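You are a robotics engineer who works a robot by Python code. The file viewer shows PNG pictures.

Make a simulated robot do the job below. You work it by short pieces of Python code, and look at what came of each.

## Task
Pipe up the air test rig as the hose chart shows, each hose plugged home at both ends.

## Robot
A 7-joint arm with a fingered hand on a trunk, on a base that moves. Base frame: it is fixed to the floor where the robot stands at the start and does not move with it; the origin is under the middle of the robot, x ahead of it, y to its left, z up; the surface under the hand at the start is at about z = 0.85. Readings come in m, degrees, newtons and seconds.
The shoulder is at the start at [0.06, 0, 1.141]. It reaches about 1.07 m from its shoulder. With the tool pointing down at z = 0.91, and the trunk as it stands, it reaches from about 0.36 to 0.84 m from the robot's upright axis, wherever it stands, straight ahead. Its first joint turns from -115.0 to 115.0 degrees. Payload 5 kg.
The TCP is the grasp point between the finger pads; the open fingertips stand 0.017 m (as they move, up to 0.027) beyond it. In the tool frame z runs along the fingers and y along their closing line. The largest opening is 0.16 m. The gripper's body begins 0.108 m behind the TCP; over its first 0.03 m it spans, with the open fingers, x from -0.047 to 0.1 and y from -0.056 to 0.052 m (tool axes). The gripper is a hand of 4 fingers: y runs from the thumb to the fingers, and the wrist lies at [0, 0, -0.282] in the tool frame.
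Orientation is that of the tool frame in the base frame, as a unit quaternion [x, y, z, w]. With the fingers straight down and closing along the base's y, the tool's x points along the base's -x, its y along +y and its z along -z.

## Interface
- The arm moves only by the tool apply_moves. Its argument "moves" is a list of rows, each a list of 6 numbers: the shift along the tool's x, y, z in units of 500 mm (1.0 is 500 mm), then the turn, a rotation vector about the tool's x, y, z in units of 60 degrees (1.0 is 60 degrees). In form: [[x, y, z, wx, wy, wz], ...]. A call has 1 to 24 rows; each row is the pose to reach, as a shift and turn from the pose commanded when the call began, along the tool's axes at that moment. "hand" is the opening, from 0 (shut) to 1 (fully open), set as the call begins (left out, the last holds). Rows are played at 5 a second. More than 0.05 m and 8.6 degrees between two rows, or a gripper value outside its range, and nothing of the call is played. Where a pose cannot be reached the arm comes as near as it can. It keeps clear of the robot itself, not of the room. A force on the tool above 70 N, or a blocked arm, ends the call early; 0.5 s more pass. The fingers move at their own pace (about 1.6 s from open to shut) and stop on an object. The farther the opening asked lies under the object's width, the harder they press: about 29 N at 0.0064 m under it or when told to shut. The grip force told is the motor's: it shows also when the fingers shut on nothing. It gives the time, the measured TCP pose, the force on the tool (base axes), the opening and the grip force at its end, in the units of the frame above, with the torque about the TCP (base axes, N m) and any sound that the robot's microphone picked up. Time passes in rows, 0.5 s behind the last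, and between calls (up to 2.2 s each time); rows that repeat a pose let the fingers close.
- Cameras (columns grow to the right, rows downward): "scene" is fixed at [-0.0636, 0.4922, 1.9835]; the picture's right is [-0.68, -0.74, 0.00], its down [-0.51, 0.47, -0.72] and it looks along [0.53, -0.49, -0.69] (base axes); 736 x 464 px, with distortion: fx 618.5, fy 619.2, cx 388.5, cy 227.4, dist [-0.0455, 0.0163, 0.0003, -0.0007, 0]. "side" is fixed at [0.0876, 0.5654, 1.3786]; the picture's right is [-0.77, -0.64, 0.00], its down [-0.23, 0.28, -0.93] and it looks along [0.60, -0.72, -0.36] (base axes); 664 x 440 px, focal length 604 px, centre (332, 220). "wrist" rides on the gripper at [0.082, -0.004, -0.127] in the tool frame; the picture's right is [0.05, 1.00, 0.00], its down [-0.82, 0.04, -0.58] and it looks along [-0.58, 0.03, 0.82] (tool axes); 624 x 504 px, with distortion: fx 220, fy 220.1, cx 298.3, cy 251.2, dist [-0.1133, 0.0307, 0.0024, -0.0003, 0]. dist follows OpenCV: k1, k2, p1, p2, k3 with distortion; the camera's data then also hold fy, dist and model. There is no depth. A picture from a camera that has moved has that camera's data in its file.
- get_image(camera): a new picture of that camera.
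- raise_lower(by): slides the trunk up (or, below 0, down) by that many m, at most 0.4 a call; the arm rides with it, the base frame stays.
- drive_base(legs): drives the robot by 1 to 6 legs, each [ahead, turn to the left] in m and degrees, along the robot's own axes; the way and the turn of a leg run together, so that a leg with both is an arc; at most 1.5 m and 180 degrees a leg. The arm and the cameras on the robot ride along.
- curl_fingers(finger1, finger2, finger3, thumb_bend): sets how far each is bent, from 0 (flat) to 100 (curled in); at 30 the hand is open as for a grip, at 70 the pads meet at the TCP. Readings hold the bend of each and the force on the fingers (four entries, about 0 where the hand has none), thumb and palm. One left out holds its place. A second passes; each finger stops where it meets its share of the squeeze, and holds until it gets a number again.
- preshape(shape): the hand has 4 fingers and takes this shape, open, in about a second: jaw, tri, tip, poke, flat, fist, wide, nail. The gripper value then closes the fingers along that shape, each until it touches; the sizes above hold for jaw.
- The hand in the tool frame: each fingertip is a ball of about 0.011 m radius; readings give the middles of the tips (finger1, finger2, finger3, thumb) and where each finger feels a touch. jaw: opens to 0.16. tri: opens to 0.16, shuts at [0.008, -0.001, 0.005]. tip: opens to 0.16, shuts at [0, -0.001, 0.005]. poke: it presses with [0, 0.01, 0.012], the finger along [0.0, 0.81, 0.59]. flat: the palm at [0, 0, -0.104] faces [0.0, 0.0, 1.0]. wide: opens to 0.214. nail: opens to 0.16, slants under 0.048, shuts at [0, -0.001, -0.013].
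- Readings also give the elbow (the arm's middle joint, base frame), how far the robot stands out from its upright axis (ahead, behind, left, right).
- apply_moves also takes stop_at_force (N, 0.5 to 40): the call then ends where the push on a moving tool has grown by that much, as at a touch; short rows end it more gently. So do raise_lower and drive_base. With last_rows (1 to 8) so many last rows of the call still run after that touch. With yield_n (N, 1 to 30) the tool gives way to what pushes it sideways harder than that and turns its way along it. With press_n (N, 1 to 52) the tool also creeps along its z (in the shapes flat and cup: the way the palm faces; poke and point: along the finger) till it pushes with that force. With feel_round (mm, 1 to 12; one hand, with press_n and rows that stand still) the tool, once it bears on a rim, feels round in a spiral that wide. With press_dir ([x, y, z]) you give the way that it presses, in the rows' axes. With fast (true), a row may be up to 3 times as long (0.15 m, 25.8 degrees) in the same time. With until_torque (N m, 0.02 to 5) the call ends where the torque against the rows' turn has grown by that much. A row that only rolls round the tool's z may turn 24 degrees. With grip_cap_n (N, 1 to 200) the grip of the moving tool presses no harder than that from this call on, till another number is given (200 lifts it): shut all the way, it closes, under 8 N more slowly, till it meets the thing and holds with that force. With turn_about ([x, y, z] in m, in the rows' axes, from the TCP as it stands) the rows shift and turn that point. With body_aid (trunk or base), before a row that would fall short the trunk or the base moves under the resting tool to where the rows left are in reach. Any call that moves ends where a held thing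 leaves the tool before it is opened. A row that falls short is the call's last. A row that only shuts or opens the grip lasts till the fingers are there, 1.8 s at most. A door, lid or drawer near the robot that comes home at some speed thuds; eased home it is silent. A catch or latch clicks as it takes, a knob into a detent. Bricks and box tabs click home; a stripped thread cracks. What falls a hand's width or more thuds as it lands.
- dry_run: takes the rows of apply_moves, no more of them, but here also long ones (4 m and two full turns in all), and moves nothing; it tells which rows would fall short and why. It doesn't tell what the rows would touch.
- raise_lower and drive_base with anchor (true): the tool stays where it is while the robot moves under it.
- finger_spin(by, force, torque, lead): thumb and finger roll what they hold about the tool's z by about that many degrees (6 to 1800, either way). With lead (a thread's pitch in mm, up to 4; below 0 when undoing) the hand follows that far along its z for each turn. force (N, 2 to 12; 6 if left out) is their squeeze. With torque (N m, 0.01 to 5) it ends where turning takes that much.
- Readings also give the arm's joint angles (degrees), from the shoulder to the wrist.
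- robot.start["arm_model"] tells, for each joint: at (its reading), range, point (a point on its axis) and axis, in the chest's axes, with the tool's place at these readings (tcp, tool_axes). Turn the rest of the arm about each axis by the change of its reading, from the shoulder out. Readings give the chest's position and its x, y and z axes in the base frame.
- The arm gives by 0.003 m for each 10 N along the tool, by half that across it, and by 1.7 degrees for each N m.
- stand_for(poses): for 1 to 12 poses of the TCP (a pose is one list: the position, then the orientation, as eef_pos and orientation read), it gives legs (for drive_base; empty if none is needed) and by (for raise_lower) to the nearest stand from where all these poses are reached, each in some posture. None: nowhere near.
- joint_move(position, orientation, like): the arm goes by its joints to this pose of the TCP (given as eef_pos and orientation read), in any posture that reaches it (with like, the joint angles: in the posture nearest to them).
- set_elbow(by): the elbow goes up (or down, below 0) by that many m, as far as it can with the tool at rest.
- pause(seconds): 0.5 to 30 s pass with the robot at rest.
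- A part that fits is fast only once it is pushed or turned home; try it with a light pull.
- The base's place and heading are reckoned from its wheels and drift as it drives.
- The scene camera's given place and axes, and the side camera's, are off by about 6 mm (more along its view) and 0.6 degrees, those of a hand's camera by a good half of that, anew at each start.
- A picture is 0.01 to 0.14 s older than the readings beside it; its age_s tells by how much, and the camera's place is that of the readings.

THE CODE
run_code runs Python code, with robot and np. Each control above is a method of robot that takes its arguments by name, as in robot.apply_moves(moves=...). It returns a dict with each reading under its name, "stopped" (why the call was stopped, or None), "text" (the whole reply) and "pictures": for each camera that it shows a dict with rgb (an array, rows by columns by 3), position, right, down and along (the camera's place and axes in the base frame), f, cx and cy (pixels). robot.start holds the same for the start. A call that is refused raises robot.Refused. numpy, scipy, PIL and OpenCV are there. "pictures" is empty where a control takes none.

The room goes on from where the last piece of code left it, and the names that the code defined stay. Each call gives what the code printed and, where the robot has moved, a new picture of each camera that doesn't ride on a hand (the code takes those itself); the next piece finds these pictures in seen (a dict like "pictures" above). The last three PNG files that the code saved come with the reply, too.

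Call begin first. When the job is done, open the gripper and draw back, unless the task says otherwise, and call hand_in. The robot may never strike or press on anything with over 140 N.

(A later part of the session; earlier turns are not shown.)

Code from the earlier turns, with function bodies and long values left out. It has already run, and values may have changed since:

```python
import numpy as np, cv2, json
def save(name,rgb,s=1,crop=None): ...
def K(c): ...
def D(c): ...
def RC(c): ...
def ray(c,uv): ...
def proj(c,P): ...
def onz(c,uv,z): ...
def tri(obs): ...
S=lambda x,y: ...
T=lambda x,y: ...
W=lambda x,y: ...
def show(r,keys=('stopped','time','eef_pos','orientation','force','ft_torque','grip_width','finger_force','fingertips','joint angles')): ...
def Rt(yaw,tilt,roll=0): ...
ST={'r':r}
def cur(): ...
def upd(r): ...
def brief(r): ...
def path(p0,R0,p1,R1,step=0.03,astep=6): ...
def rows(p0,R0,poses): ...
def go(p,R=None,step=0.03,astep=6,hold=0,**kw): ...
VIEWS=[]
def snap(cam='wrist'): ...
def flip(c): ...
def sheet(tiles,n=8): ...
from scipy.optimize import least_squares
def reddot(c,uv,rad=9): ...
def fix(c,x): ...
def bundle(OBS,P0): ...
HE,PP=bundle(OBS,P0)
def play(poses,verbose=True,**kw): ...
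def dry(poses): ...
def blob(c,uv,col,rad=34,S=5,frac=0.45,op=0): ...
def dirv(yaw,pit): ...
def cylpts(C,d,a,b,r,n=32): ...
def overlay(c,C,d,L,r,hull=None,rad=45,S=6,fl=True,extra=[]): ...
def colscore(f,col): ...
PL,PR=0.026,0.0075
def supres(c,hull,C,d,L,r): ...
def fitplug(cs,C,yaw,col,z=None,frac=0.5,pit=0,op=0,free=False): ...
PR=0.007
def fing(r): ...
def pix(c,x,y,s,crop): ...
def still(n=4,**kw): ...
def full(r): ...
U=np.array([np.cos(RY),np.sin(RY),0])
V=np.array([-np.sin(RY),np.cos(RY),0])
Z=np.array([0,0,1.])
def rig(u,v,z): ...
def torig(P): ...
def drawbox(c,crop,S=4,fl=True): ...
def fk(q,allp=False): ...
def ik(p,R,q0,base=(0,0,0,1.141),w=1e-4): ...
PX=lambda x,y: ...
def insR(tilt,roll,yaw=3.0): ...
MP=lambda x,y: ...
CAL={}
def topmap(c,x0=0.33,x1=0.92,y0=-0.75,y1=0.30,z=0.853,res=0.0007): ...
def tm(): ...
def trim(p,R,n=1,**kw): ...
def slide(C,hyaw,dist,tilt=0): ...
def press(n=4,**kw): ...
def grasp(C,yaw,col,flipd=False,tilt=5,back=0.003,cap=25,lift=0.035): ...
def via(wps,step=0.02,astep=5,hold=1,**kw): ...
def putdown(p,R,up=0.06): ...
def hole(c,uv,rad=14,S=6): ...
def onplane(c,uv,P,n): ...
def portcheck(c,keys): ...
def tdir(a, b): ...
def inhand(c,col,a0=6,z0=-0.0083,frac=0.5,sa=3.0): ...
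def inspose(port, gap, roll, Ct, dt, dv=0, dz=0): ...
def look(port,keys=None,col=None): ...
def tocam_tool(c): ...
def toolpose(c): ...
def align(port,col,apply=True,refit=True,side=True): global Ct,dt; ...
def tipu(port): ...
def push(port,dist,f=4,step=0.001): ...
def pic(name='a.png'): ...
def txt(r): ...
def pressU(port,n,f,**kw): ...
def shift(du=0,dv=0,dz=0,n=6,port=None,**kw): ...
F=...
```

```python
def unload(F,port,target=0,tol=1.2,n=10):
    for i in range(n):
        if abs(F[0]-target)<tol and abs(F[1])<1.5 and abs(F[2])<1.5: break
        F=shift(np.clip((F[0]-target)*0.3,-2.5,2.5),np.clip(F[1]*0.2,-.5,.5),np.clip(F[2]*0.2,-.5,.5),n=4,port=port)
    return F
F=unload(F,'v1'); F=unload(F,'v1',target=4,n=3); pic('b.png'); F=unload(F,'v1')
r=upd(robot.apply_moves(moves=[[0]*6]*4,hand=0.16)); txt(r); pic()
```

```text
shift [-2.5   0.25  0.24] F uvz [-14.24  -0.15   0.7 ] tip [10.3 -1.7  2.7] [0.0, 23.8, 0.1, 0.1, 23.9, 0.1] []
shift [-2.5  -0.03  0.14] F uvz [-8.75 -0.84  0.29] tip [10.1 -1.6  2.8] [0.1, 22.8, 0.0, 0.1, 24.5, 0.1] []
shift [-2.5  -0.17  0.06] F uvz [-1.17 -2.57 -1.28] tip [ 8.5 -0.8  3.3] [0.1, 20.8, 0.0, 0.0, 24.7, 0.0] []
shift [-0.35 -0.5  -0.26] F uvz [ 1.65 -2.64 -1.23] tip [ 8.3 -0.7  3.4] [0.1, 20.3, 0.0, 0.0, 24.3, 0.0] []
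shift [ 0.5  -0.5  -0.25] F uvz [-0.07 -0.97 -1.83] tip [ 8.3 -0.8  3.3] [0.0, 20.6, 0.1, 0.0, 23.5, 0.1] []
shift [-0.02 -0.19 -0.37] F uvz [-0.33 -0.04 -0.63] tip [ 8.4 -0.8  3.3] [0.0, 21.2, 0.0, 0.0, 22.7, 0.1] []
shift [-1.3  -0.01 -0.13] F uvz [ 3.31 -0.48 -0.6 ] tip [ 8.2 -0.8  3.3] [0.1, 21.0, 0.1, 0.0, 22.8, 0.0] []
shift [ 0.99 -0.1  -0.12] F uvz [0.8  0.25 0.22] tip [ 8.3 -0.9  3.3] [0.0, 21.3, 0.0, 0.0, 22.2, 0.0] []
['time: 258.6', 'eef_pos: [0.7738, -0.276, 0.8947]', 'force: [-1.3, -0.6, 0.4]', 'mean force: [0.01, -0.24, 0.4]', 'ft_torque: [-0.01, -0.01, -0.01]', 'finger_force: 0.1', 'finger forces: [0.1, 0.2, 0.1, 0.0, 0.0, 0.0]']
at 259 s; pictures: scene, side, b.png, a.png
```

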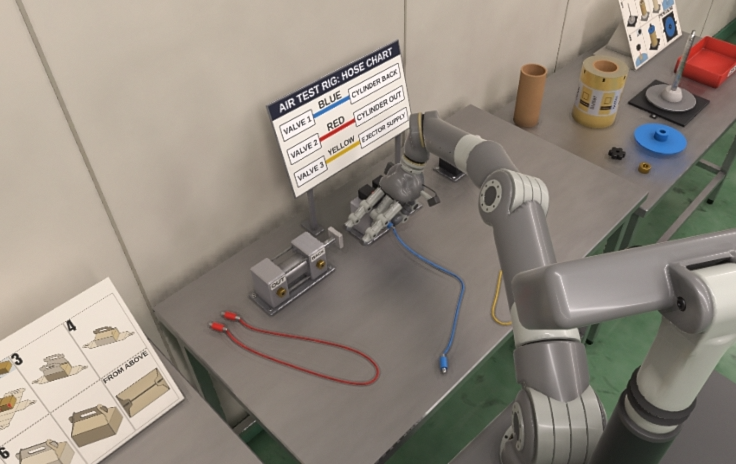

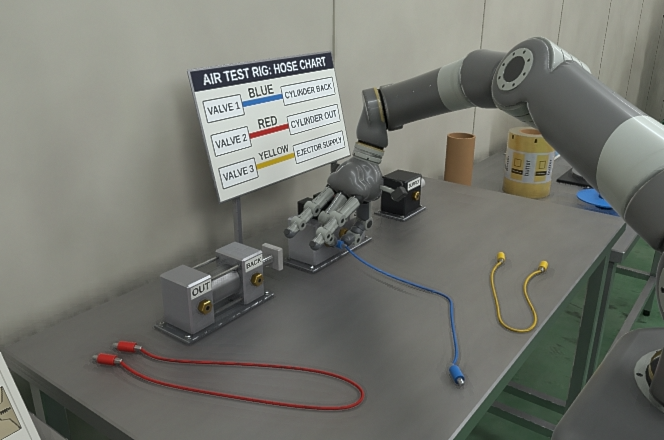

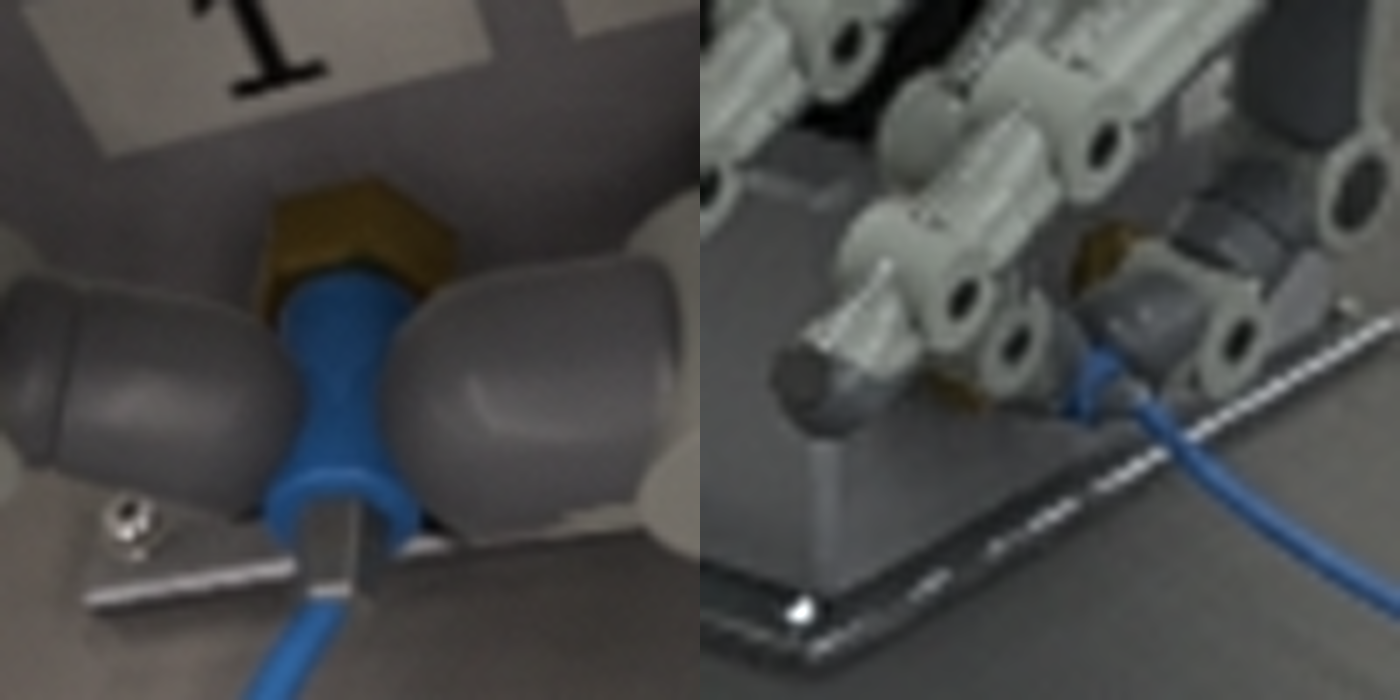

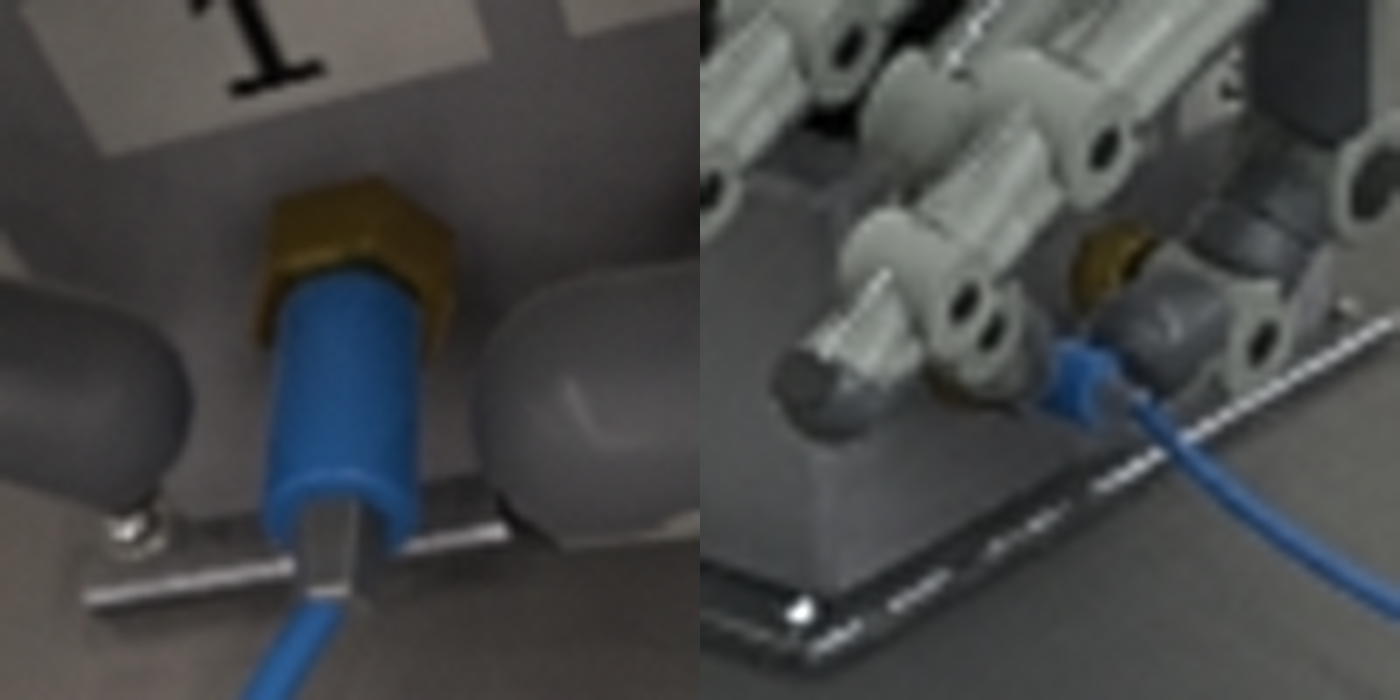

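```python
p0,R0=ST['cmd']
r=go(p0-R0[:,2]*0.035-U*0.012,step=0.005,stop_at_force=5)
r=go(ST['cmd'][0]-U*0.03+Z*0.02,step=0.01)
r=go([0.715,-0.30,0.935],Rt(-45,5),hold=3); ci=snap()
r=go([0.68,-0.25,0.97],Rt(-36,0))
r=go([0.47,-0.10,0.97],Rt(-36,0),hold=1)
s=snap('side'); sf=fix(s,CAL['side'])
def seat(cams,port,col):
    ts=[]
    for c in cams:
        C=PP[port]-U*PL/2
        h=blob(c,proj(c,C)[0],col)
        sol=least_squares(lambda x:supres(c,h,C+U*x[0]+np.cross(U,(C-c['position'])/np.linalg.norm(C-c['position']))*x[1],U,PL,PR),[0,0],x_scale=.001,loss='soft_l1',f_scale=.3)
        print('sleeve front u mm',sol.x*1e3); ts.append(overlay(c,C,U,PL,PR,h,rad=30,S=10,fl='dist' in c))
    return np.hstack(ts)
save('t.png',seat([fix(ci,HE),sf],'v1','b')); save('a.png',flip(ci),2)
```

```text
t 260.6 stop None p [0.7592, -0.2906, 0.9264] F [-0.7, -0.4, -0.6] T [0.04, -0.03, -0.04] w 0.0261 ff 0.0 J [43.3, 64.4, 29.0, 49.0, -31.6, 89.1, -146.0] {}
  err mm [ 1.7 -1.6 -2.6] deg [ 0.27 -1.03  0.57]
t 261.9 stop None p [0.7292, -0.2912, 0.9473] F [-0.7, 1.2, 1.1] T [0.0, 0.03, 0.01] w 0.0261 ff 0.2 J [47.3, 58.4, 30.1, 58.6, -29.6, 85.6, -145.2] {}
  err mm [ 1.6 -0.6 -1.7] deg [ 0.27 -1.03  0.57]
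t 264.5 stop None p [0.7174, -0.2994, 0.9327] F [-0.37, 0.77, 0.7] T [0.05, -0.02, 0.05] w 0.0262 ff 0.1 J [32.7, 46.0, 11.4, 76.1, -28.2, 62.4, -81.3] {}
  err mm [ 2.4  0.6 -2.3] deg [ 0.3  -1.19  0.8 ]
t 265.6 stop None p [0.6812, -0.2513, 0.9672] F [0.4, -0.2, -0.6] T [0.03, 0.05, -0.01] w 0.0262 ff 0.0 J [33.5, 39.4, 14.7, 82.8, -28.8, 68.4, -90.5] {}
  err mm [ 1.2 -1.3 -2.8] deg [ 0.41 -0.98  0.72]
!! e 0.00883968325224375 1.2902228259538526 time: 267.9
eef_pos: [0.4693, -0.1041, 0.9622]
orientation: [0.304, 0.953, 0.007, 0.007]
force: [-0.3, -0.1, -1.1]
ft_torque: [0.01, 0.02, -0.03]
grip_width: 0.0262
finger_force: 0.1
shape: nail
bend: [2.0, 69.0, 3.0, 54.0]
finger forces: [0.0, 0.1, 0.0, 0.1, 0.0, 0.1]
fingertips: [[0.0299, 0.1249, -0.0149], [0.0003, 0.023, -0.0117], [-0.0306, 0.1219, -0.0136], [0.0004, -0.026, -0.0136]]
joint angles: [34.5, 8.8, 19.5, 131.5, -15.5, 45.8, -79.1]
elbow: [0.1884, -0.0409, 1.5192]
joints allow a turn about the tool's z of: [260.0, -100.0]
trunk travel left (down, up): [-0.751, 0.239]
robot x, y, heading: [0.0446, -0.0021, -0.3]
stands out: [0.542, 0.302, 0.345, 0.345]
chest position: [0.04, -0.0004, 1.1413]
chest axes: [[1.0, 0.0, -0.0003], [0.0, 1.0, 0.0002], [0.0003, -0.0002, 1.0]]
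sleeve front u mm [-17.5117   4.5954]
sleeve front u mm [-0.1868  0.97  ]
at 268 s; pictures: scene, side, t.png, a.png
```

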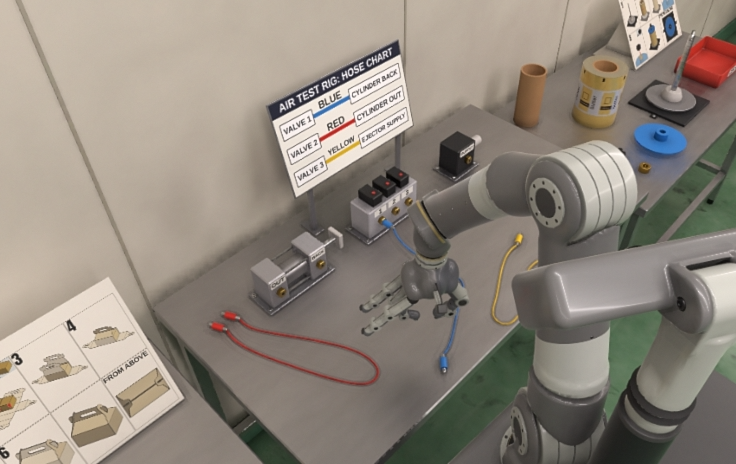

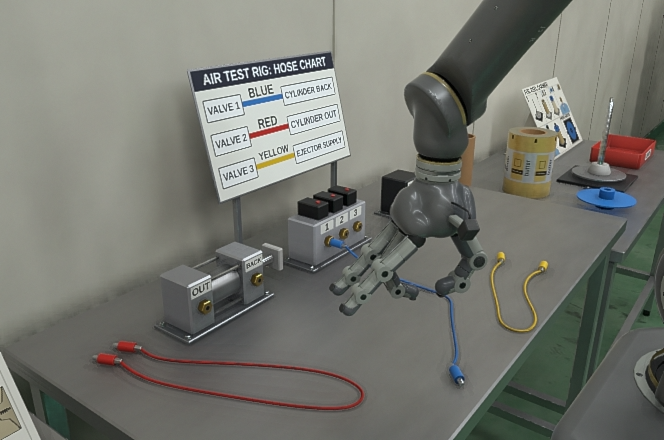

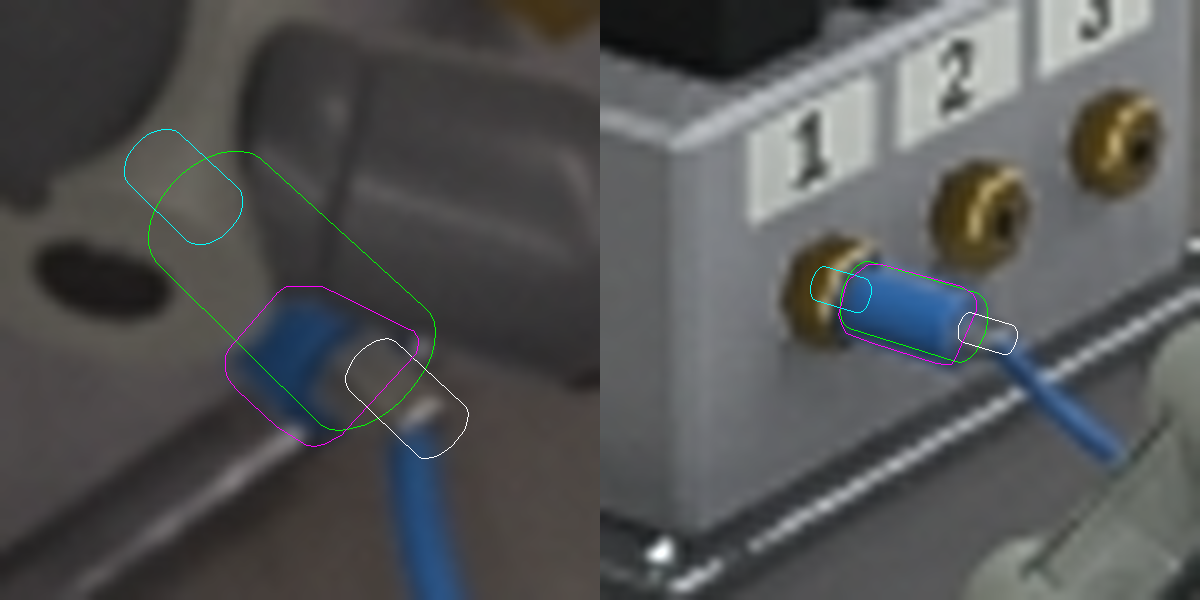

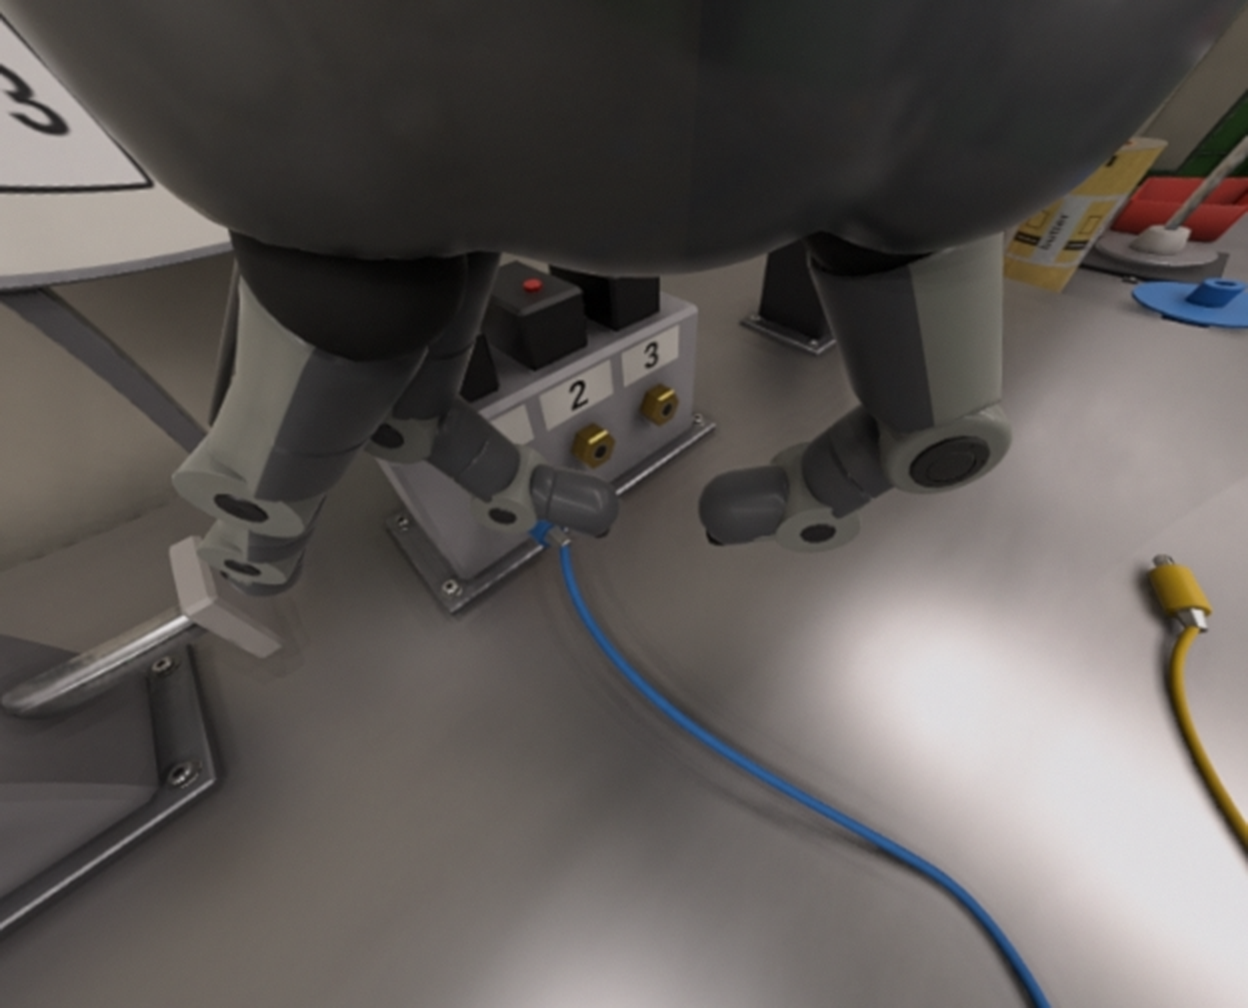

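```python
BOX={'valve':(0.012,0.085,-0.09,0.09,0.85,0.946),'s1':(0.021,0.073,0.033,0.067,0.945,0.978),'s2':(0.021,0.073,-0.017,0.017,0.945,0.978),'s3':(0.021,0.073,-0.067,-0.033,0.945,0.978),
 'plate':(0.005,0.09,-0.103,0.103,0.85,0.857),'cyl':(0.012,0.08,0.234,0.406,0.85,0.946),'cplate':(0.005,0.09,0.22,0.42,0.85,0.857),'rod':(0.022,0.07,0.165,0.24,0.878,0.925),
 'ej':(0.011,0.085,-0.337,-0.26,0.85,0.946),'eplate':(0.004,0.09,-0.35,-0.247,0.85,0.857),'chart':(0.10,0.2,-0.25,0.25,0.85,1.3)}
for k in ['v1','v2','v3','out','back','sup']:
    v=torig(PP[k])[1]; BOX['nut_'+k]=(0,0.012,v-0.013,v+0.013,0.888,0.912)
def handspheres(op=0.0):
    ch=[[((0,.0125+op,-.012),.011),((0,.041+op,-.014),.012),((0,.064+op,-.05),.013),((0,.04,-.10),.014)],
        [((0,-.018-op,-.014),.013),((0,-.04-op,-.02),.0155),((0,-.064-op,-.054),.018),((0,-.045,-.10),.016)]]
    for x in(.03,-.03): ch.append([((x,.125,-.015),.012),((x,.112,-.033),.012),((x,.085,-.063),.013),((x,.04,-.10),.014)])
    S=[];N=[]
    for n,c in zip(['f2','th','f1','f3'],ch):
        for (a,ra),(b,rb) in zip(c[:-1],c[1:]):
            for t in np.linspace(0,1,6): S.append(np.r_[np.array(a)*(1-t)+np.array(b)*t,ra*(1-t)+rb*t]);N.append(n)
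    for x in(-.025,0,.025):
        for y in(-.032,0,.032):
            for z in(-.125,-.15): S.append([x,y,z,.025]);N.append('palm')
    S+=[[.09,0,-.127,.025],[-.055,0,-.16,.02],[0,0,-.22,.045],[0,0,-.28,.06]];N+=['cam','conn','wr','wr']
    return np.array(S),N
def clear(p,R,op=0.006,top=3,table=False):
    S,N=handspheres(op); P=torig(np.array(p)+S[:,:3]@R.T); out=[]
    for k,b in BOX.items():
        lo=np.array(b[::2]);hi=np.array(b[1::2]); d=np.linalg.norm(np.maximum(np.maximum(lo-P,P-hi),0),axis=1)-S[:,3]
        i=np.argmin(d); out.append((round(d[i]*1e3,1),k,N[i]))
    if table: d=P[:,2]-S[:,3]-0.85; i=np.argmin(d); out.append((round(d[i]*1e3,1),'table',N[i]))
    return [(float(a),b,c) for a,b,c in sorted(out)[:top]]
print('view pose',clear(ci['tp'],ci['tR']))
for k,ros in [('v1',[20]),('back',[20,25,30,35]),('v2',[25,30,35,40]),('out',[0,10]),('v3',[30,35,40,45]),('sup',[0,10])]:
    for ro in ros: print(k,ro,clear(*inspose(k,-0.010,ro,np.array([-.003,-.001,-.008]),tdir(6,0)),top=4,table=True))
ST['cmd']=cur()
r=go([0.43,-0.10,0.90],Rt(-36,0),hold=3)
c=snap(); save('a.png',flip(c),2)
```

```text
view pose [(-2.7, 'valve', 'f3'), (3.6, 's1', 'f3'), (30.0, 'rod', 'f1')]
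v1 20 [(1.9, 'nut_v2', 'th'), (4.9, 'nut_v3', 'th'), (6.1, 'nut_v1', 'f2'), (8.3, 's2', 'palm')]
back 20 [(-5.8, 'cyl', 'f3'), (5.9, 'nut_back', 'f2'), (23.8, 'rod', 'th'), (28.3, 'nut_out', 'f3')]
back 25 [(4.1, 'cyl', 'f3'), (5.7, 'nut_back', 'f2'), (23.8, 'rod', 'th'), (25.9, 'cplate', 'th')]
back 30 [(5.6, 'nut_back', 'f2'), (13.4, 'cyl', 'f3'), (22.0, 'table', 'th'), (22.6, 'cplate', 'th')]
back 35 [(5.6, 'nut_back', 'f2'), (15.3, 'cyl', 'th'), (18.2, 'table', 'th'), (19.4, 'cplate', 'th')]
v2 25 [(-0.3, 's1', 'f3'), (1.7, 'nut_v3', 'th'), (5.7, 'nut_v2', 'f2'), (6.2, 's3', 'palm')]
v2 30 [(0.7, 's1', 'f3'), (1.8, 'nut_v3', 'th'), (5.5, 'nut_v2', 'f2'), (7.2, 's3', 'palm')]
v2 35 [(2.1, 'nut_v3', 'th'), (2.9, 's1', 'f3'), (5.5, 'nut_v2', 'f2'), (6.1, 's3', 'palm')]
v2 40 [(2.7, 'nut_v3', 'th'), (3.9, 's3', 'palm'), (5.5, 'nut_v2', 'th'), (5.6, 'valve', 'palm')]
out 0 [(6.2, 'nut_out', 'th'), (13.6, 'cyl', 'th'), (36.2, 'nut_back', 'th'), (39.2, 'cplate', 'th')]
out 10 [(6.2, 'nut_out', 'f2'), (13.6, 'cyl', 'th'), (24.4, 'nut_back', 'th'), (35.2, 'cplate', 'th')]
v3 30 [(-4.4, 's1', 'f3'), (0.5, 's2', 'f3'), (5.3, 'nut_v3', 'f2'), (9.0, 'nut_v2', 'f2')]
v3 35 [(-4.2, 's1', 'f3'), (2.7, 's2', 'f3'), (5.2, 'nut_v3', 'f2'), (10.9, 's3', 'f3')]
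v3 40 [(0.6, 's1', 'f3'), (5.3, 'nut_v3', 'th'), (6.0, 's2', 'f3'), (11.5, 's3', 'f3')]
v3 45 [(4.9, 'nut_v3', 'th'), (7.1, 's1', 'f3'), (9.6, 's2', 'f3'), (10.4, 'table', 'th')]
sup 0 [(7.8, 'nut_sup', 'th'), (14.8, 'ej', 'th'), (40.6, 'eplate', 'th'), (41.6, 'table', 'f1')]
sup 10 [(7.9, 'nut_sup', 'f2'), (14.9, 'ej', 'th'), (36.6, 'eplate', 'th'), (38.3, 'table', 'th')]
t 269.1 stop None p [0.4303, -0.0991, 0.9011] F [-0.07, -0.23, -0.63] T [0.01, 0.02, 0.05] w 0.0262 ff 0.0 J [33.0, 13.2, 17.3, 139.2, -17.0, 32.6, -70.9] {}
  err mm [0.3 0.9 1.1] deg [-0.29 -0.15  0.14]
at 269 s; pictures: scene, side, a.png
```

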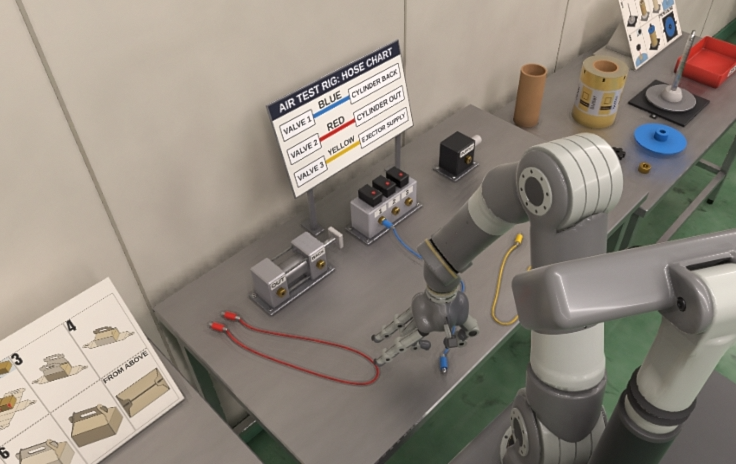

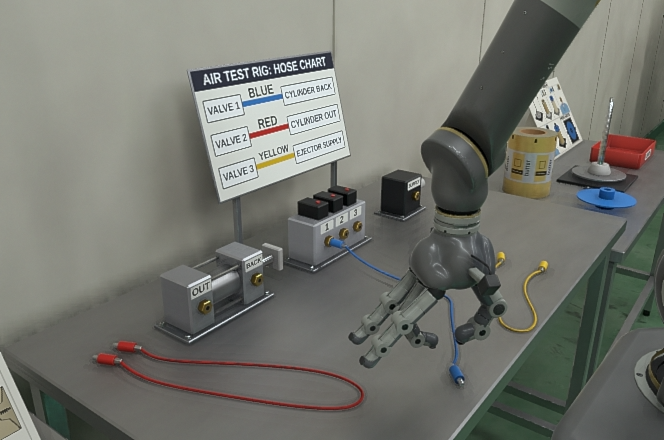

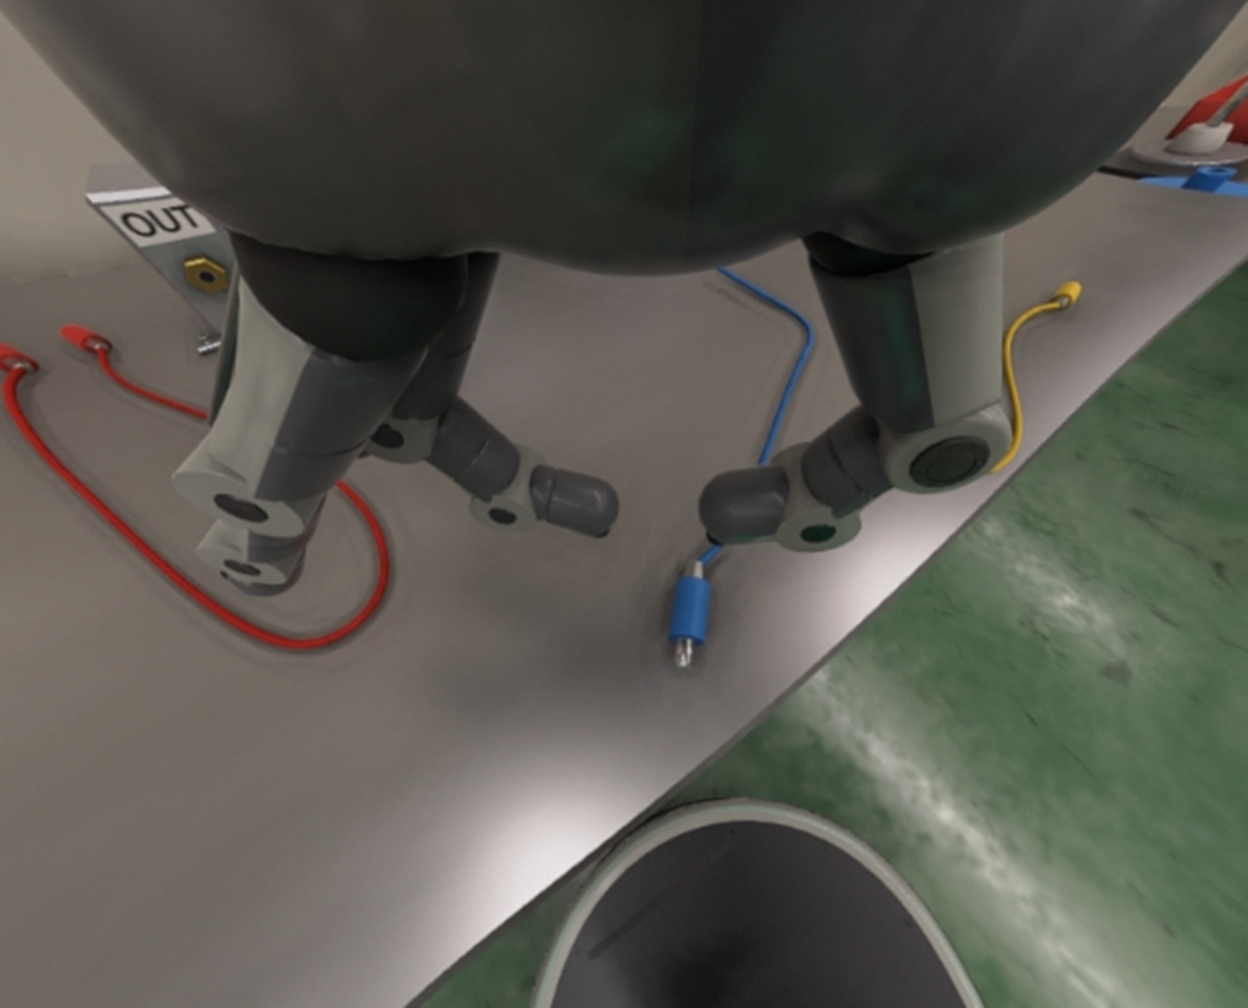

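```python
C,yaw,t=fitplug([c],onz(fix(c,HE),PX(690,610),0.857),140,'b',z=0.8575)
r=grasp(C,yaw,'b',flipd=True,tilt=0,back=0.0,cap=20)
```

```text
plug [  0.4101  -0.1023   0.8575 136.9194   0.026    0.007 ] rms 0.31180127000666596
plug [  0.4101  -0.1005   0.8575 136.334    0.026    0.007 ] rms 0.2743160978025131
t 272.8 stop None p [0.4107, -0.0983, 0.8542] F [-0.28, 0.25, -0.02] T [-0.01, -0.01, 0.01] w 0.0262 ff 0.0 J [29.5, 19.3, 12.5, 142.2, -18.0, 22.7, -58.3] {}
  err mm [-0.3  1.4 -0.3] deg [0.13 0.32 0.13]
t 274.7 stop None p [0.4106, -0.0987, 0.8482] F [0.0, -0.11, 0.17] T [0.02, -0.04, -0.02] w 0.0262 ff 0.2 J [28.9, 20.3, 11.9, 142.2, -18.3, 21.5, -57.3] {}
bend [2.0, 69.0, 3.0, 54.0] tips [[0.0299, 0.1249, -0.0149], [0.0003, 0.023, -0.0117], [-0.0306, 0.1219, -0.0136], [0.0004, -0.026, -0.0136]] 
  ff [0.1, 1.5, 0.0, 0.1, 0.6, 0.1] touch [None, [-0.0019, 0.0196, -0.0019], None, [0.0001, -0.0269, -0.0023]]
t 277.0 stop None p [0.4111, -0.0968, 0.8501] F [1.28, 1.29, 5.24] T [0.61, -0.53, -0.01] w 0.0099 ff 5.4 J [31.2, 19.9, 13.6, 142.6, -16.6, 20.8, -59.2] {}
bend [12.0, 73.0, 9.0, 58.0] tips [[0.03, 0.1128, -0.0062], [0.0007, 0.0144, -0.0117], [-0.0304, 0.1139, -0.0061], [-0.0005, -0.0196, -0.0144]] 
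  ff [3.6, 3.8, 3.2, 0.0, 3.9, 0.0] touch [[0.0301, 0.1131, 0.0026], [-0.0005, 0.0069, -0.0095], [-0.0302, 0.1145, 0.0029], [0.0007, -0.0098, -0.0108]]
t 280.4 stop None p [0.4098, -0.0972, 0.8847] F [-0.03, 0.03, 0.16] T [0.0, 0.01, -0.03] w 0.0082 ff 12.1 J [32.0, 14.2, 15.1, 142.2, -16.0, 28.6, -63.0] {}
tips [0.0007, 0.0144, -0.0117] [0.0001, -0.0181, -0.0148] ff [0.1, 9.1, 0.0, 0.0, 9.2, 0.1] touch [None, [0.0, 0.0063, -0.0103], None, [-0.0005, -0.0077, -0.011]]
t 281.3 stop None p [0.4099, -0.0972, 0.8848] F [0.23, 0.15, -0.1] T [0.04, -0.01, 0.02] w 0.007 ff 20.3 J [32.0, 14.2, 15.1, 142.2, -16.0, 28.6, -63.0] {}
tips [-0.0003, 0.0134, -0.0121] [-0.0002, -0.0165, -0.0143] ff [0.0, 16.6, 0.0, 0.1, 17.0, 0.0] touch [None, [0.0003, 0.0062, -0.0096], None, [0.0, -0.0079, -0.0115]]
bend [4.0, 73.0, 18.0, 59.0] tips [[0.0302, 0.1206, -0.0121], [-0.0003, 0.0134, -0.0121], [-0.0301, 0.1027, 0.0021], [-0.0002, -0.0165, -0.0143]] 
  ff [0.0, 16.7, 0.0, 0.2, 17.1, 0.1] touch [None, [-0.0007, 0.0061, -0.0094], None, [0.0, -0.0081, -0.0107]]
at 283 s; pictures: scene, side, g.png
```

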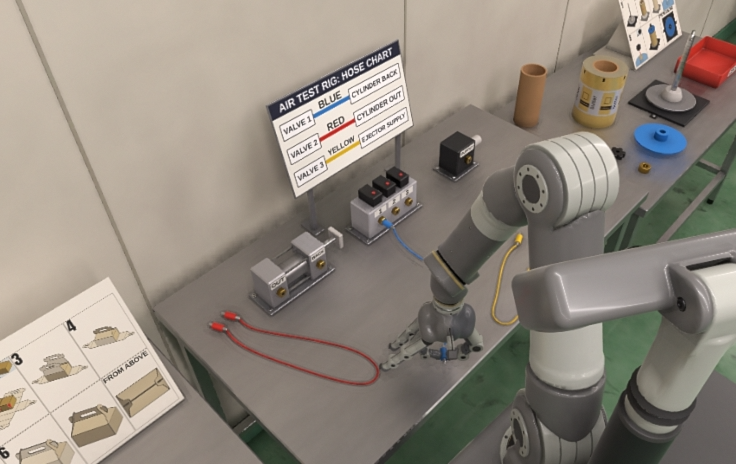

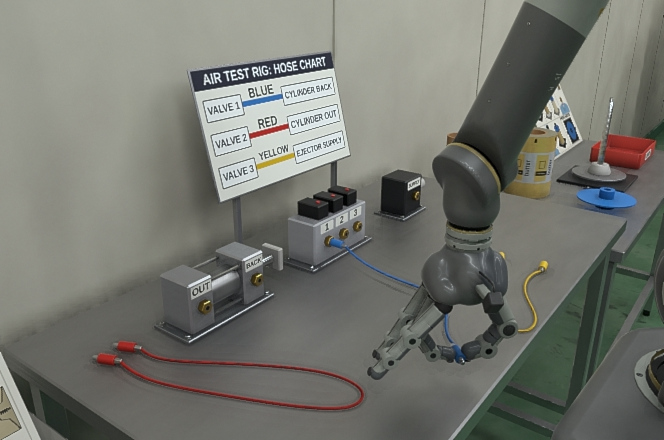

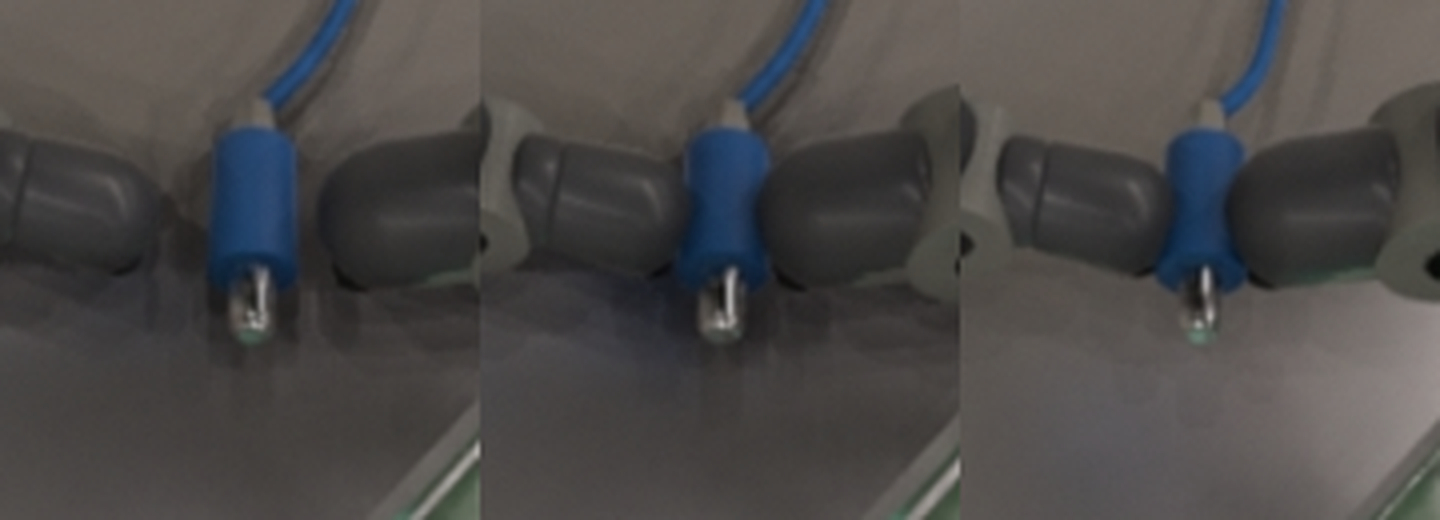

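```python
r=upd(robot.curl_fingers(finger1=0,finger3=0)); full(r)
r=via([([0.45,-0.07,0.905],Rt(-70,0)),([0.55,-0.05,0.91],Rt(-125,0)),([0.645,-0.07,0.90],Rt(-177,0))]); full(r)
if not r.get('bad'):
    print(clear([0.645,-0.07,0.852],Rt(-177,0)))
    r=putdown([0.645,-0.07],Rt(-177,0))
    r=via([([0.60,-0.07,0.94],Rt(-140,0)),([0.59,-0.07,0.94],Rt(-60,0)),([0.635,-0.07,0.90],Rt(3,6))],astep=7,hold=3)
    c=snap(); save('a.png',flip(c),2)
```

```text
bend [0.0, 73.0, 18.0, 59.0] tips [[0.0299, 0.1254, -0.0163], [-0.0003, 0.0134, -0.0121], [-0.0301, 0.1027, 0.0021], [-0.0002, -0.0165, -0.0143]] 
  ff [0.0, 16.7, 0.0, 0.1, 16.9, 0.1] touch [None, [0.0004, 0.0057, -0.0101], None, [0.0002, -0.0078, -0.0107]]
t 290.8 stop None p [0.6473, -0.0693, 0.8996] F [0.0, 0.6, -0.2] T [0.0, 0.02, 0.01] w 0.1315 ff 16.2 J [-2.7, 34.8, -12.7, 102.3, -3.0, 50.9, 58.2] {}
  err mm [ 2.3  0.7 -0.4] deg [-0.11 -0.23  0.09]
bend [0.0, 73.0, 18.0, 59.0] tips [[0.0299, 0.1254, -0.0163], [-0.0003, 0.0134, -0.0121], [-0.0301, 0.1027, 0.0021], [-0.0002, -0.0165, -0.0143]] 
  ff [0.0, 16.7, 0.0, 0.0, 16.8, 0.0] touch [None, [-0.0004, 0.0054, -0.0097], None, [0.0002, -0.008, -0.0109]]
[(40.2, 'cyl', 'cam'), (55.3, 'nut_back', 'cam'), (64.1, 'rod', 'cam')]
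t 293.6 stop None p [0.6437, -0.068, 0.8547] F [-0.6, 1.5, 5.2] T [-0.56, 0.16, -0.1] w 0.1315 ff 19.2 J [-2.9, 39.6, -12.5, 102.5, -0.7, 45.8, 60.0] {}
  err mm [-1.3  2.   2.7] deg [-0.81  0.44 -0.48]
t 295.4 stop None p [0.6449, -0.0706, 0.8511] F [-0.06, 0.86, 1.67] T [-0.02, 0.03, 0.0] w 0.0268 ff 0.0 J [-1.7, 39.6, -11.6, 102.6, 0.2, 45.5, 58.8] {}
t 296.8 stop None p [0.6437, -0.0703, 0.9124] F [-0.7, 0.0, -0.4] T [-0.01, 0.01, -0.01] w 0.0268 ff 0.0 J [-3.1, 33.5, -13.3, 102.3, -3.4, 53.0, 57.8] {}
  err mm [-1.3 -0.3  0.4] deg [ 0.11  0.   -0.36]
t 303.5 stop None p [0.6344, -0.0683, 0.9004] F [0.14, 0.16, -0.11] T [0.0, 0.01, 0.0] w 0.0267 ff 0.1 J [28.3, 32.3, 24.7, 110.3, -31.1, 41.2, -94.8] {}
  err mm [-0.6  1.7  0.4] deg [ 0.09 -0.08 -0.35]
at 304 s; pictures: scene, side, a.png
```

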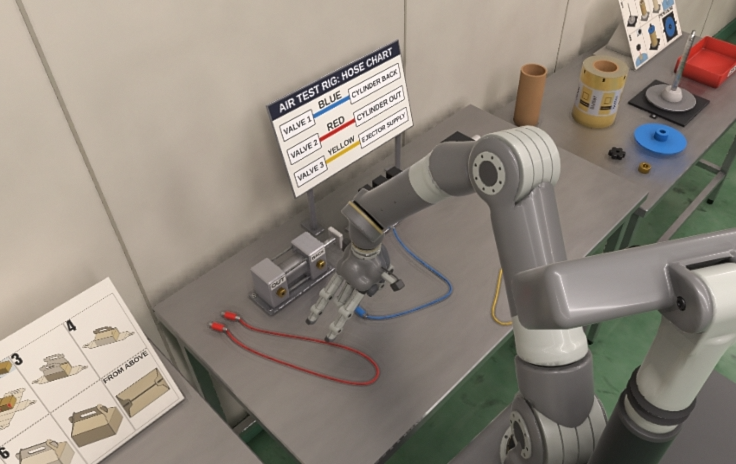

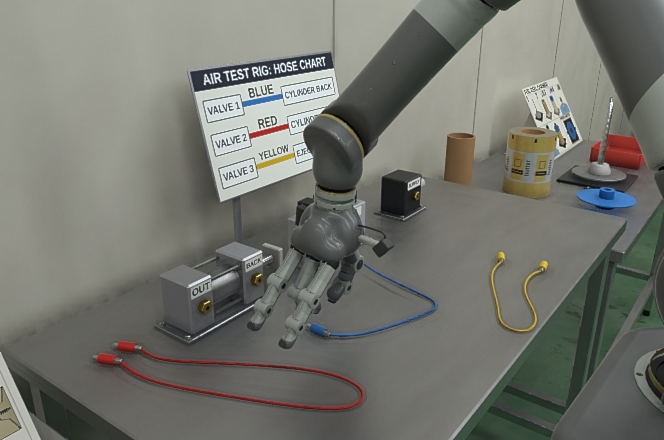

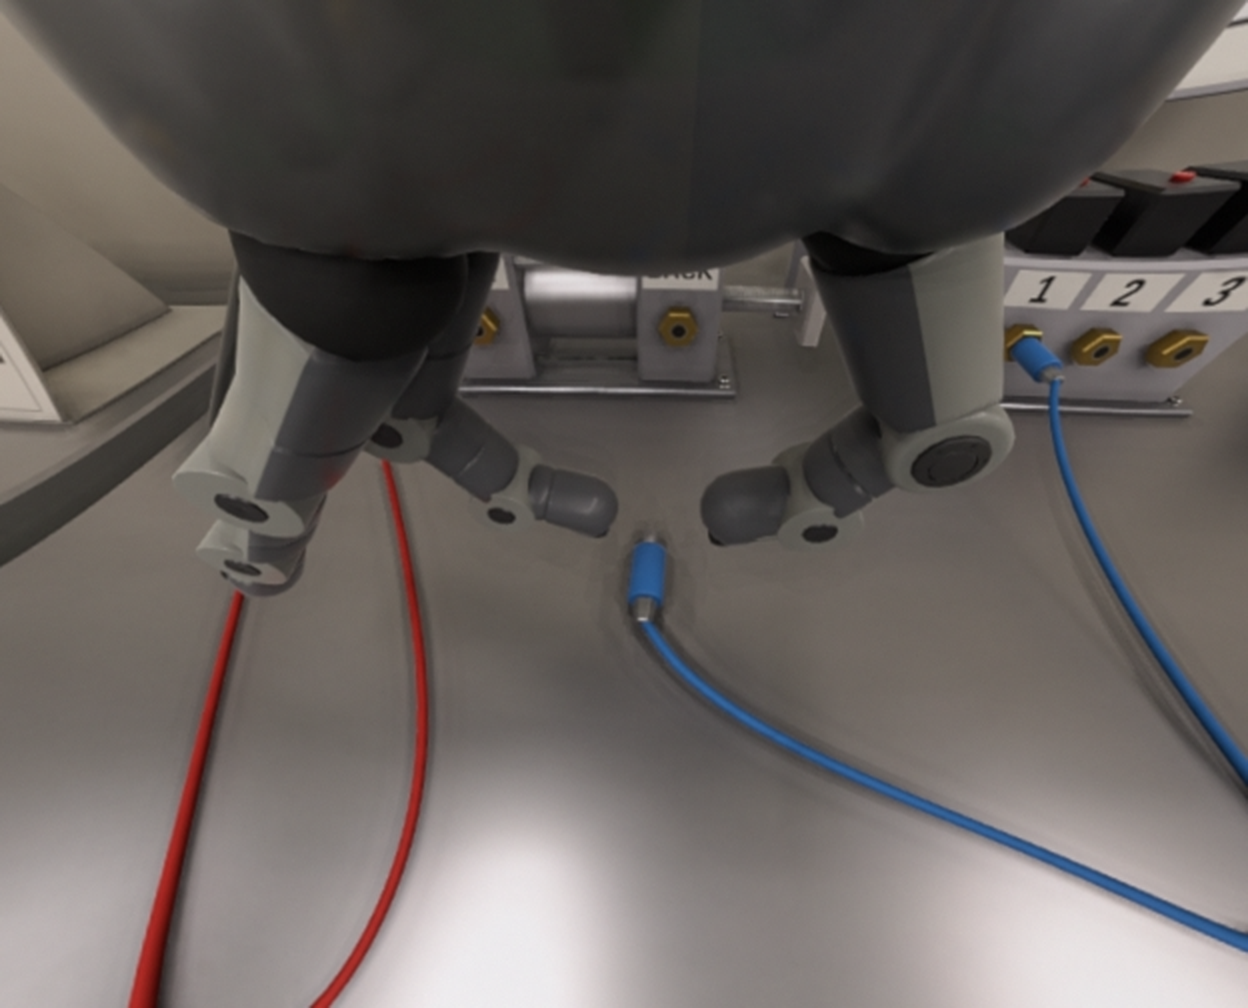

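```python
portcheck(c,['back','v2','v3'])
def spares():
    for num in (1,0,2,0):
        b=ST['r']['bend']
        if b[0]<=3 and b[2]<=3: return True
        r=upd(robot.curl_fingers(finger1=num,finger3=num)); r=upd(robot.pause(seconds=0.6)); print('spares',r['bend'],r['finger forces'])
    return False
C,yaw,t=fitplug([c],onz(fix(c,HE),PX(648,572),0.857),0,'b',z=0.8575)
r=grasp(C,yaw,'b',tilt=6,back=0.003,cap=25); print(spares())
for c in VIEWS[-3:]: inhand(c,'b')
```

```text
back px [0.12 0.1 ] dv,dz mm [0.14 0.13]
v2 px [-0.05  0.83] dv,dz mm [0.78 1.1 ]
v3 px [-0.74  0.63] dv,dz mm [-0.06  0.85]
plug [ 0.6411 -0.0634  0.8575  1.1418  0.026   0.007 ] rms 0.13835799884689778
plug [ 0.6398 -0.0635  0.8575  0.734   0.026   0.007 ] rms 0.17639416713747172
t 306.8 stop None p [0.6376, -0.0632, 0.8536] F [0.24, 0.07, -0.11] T [0.03, 0.01, 0.03] w 0.0267 ff 0.0 J [24.1, 37.2, 21.0, 109.9, -32.8, 36.1, -87.8] {}
  err mm [-0.5 -0.9 -1. ] deg [-0.15  0.27 -0.05]
t 308.9 stop None p [0.6376, -0.0626, 0.8481] F [0.08, 0.12, 0.88] T [0.06, 0.02, 0.0] w 0.0269 ff 0.0 J [23.9, 37.9, 20.7, 109.8, -32.9, 35.4, -87.4] {}
bend [2.0, 69.0, 1.0, 54.0] tips [[0.0299, 0.1254, -0.0147], [-0.0006, 0.023, -0.0114], [-0.03, 0.1243, -0.0151], [0.0007, -0.0254, -0.0138]] 
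  ff [0.1, 2.1, 0.0, 0.0, 0.3, 0.1] touch [None, [0.0063, 0.0172, -0.0018], None, None]
t 311.0 stop None p [0.6372, -0.0602, 0.8497] F [-0.02, 1.05, 3.71] T [0.71, 0.05, 0.03] w 0.0105 ff 5.2 J [25.2, 38.1, 21.8, 109.7, -32.0, 35.5, -88.7] {}
bend [7.0, 73.0, 14.0, 58.0] tips [[0.0307, 0.1197, -0.01], [-0.001, 0.0138, -0.0119], [-0.0297, 0.1109, -0.004], [-0.0001, -0.0192, -0.0142]] 
  ff [3.4, 3.5, 2.9, 0.1, 3.4, 0.0] touch [[0.0311, 0.1189, -0.0022], [-0.0009, 0.0063, -0.0097], [-0.0282, 0.1102, 0.0046], [0.0001, -0.0078, -0.0111]]
t 314.5 stop None p [0.6382, -0.0629, 0.8833] F [-0.21, -0.05, -0.41] T [0.0, -0.03, 0.03] w 0.0087 ff 11.9 J [25.5, 34.3, 22.6, 109.7, -31.9, 39.7, -90.3] {}
tips [-0.001, 0.0138, -0.0119] [0.0003, -0.0182, -0.0144] ff [0.1, 8.8, 0.0, 0.1, 9.4, 0.0] touch [None, [-0.0002, 0.0059, -0.0101], None, [0.0, -0.008, -0.0117]]
t 315.4 stop None p [0.6382, -0.0629, 0.8833] F [0.14, 0.23, 0.26] T [0.0, -0.02, 0.04] w 0.007 ff 25.1 J [25.5, 34.3, 22.6, 109.7, -31.9, 39.7, -90.3] {}
tips [-0.0002, 0.0138, -0.0126] [0.001, -0.0166, -0.0155] ff [0.0, 19.9, 0.0, 0.0, 20.8, 0.1] touch [None, [0.0001, 0.006, -0.0094], None, [-0.0002, -0.0078, -0.0119]]
bend [0.0, 74.0, 0.0, 59.0] tips [[0.0297, 0.1257, -0.0159], [-0.0002, 0.0138, -0.0126], [-0.0298, 0.1269, -0.0168], [0.001, -0.0166, -0.0155]] 
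  ff [0.0, 19.8, 0.0, 0.0, 20.6, 0.0] touch [None, [-0.0003, 0.0063, -0.0091], None, [-0.0003, -0.0083, -0.0116]]
True
in hand [-2.805  -0.6283 -8.3267] [5.0826 0.4651] rms 0.2595116470995873
in hand [-2.5378 -0.4733 -8.3176] [5.8057 0.4237] rms 0.2957445558096688
in hand [-2.1572 -0.2415 -8.3122] [ 6.0844 -0.0804] rms 0.3928482191679074
at 317 s; pictures: scene, side, g.png
```

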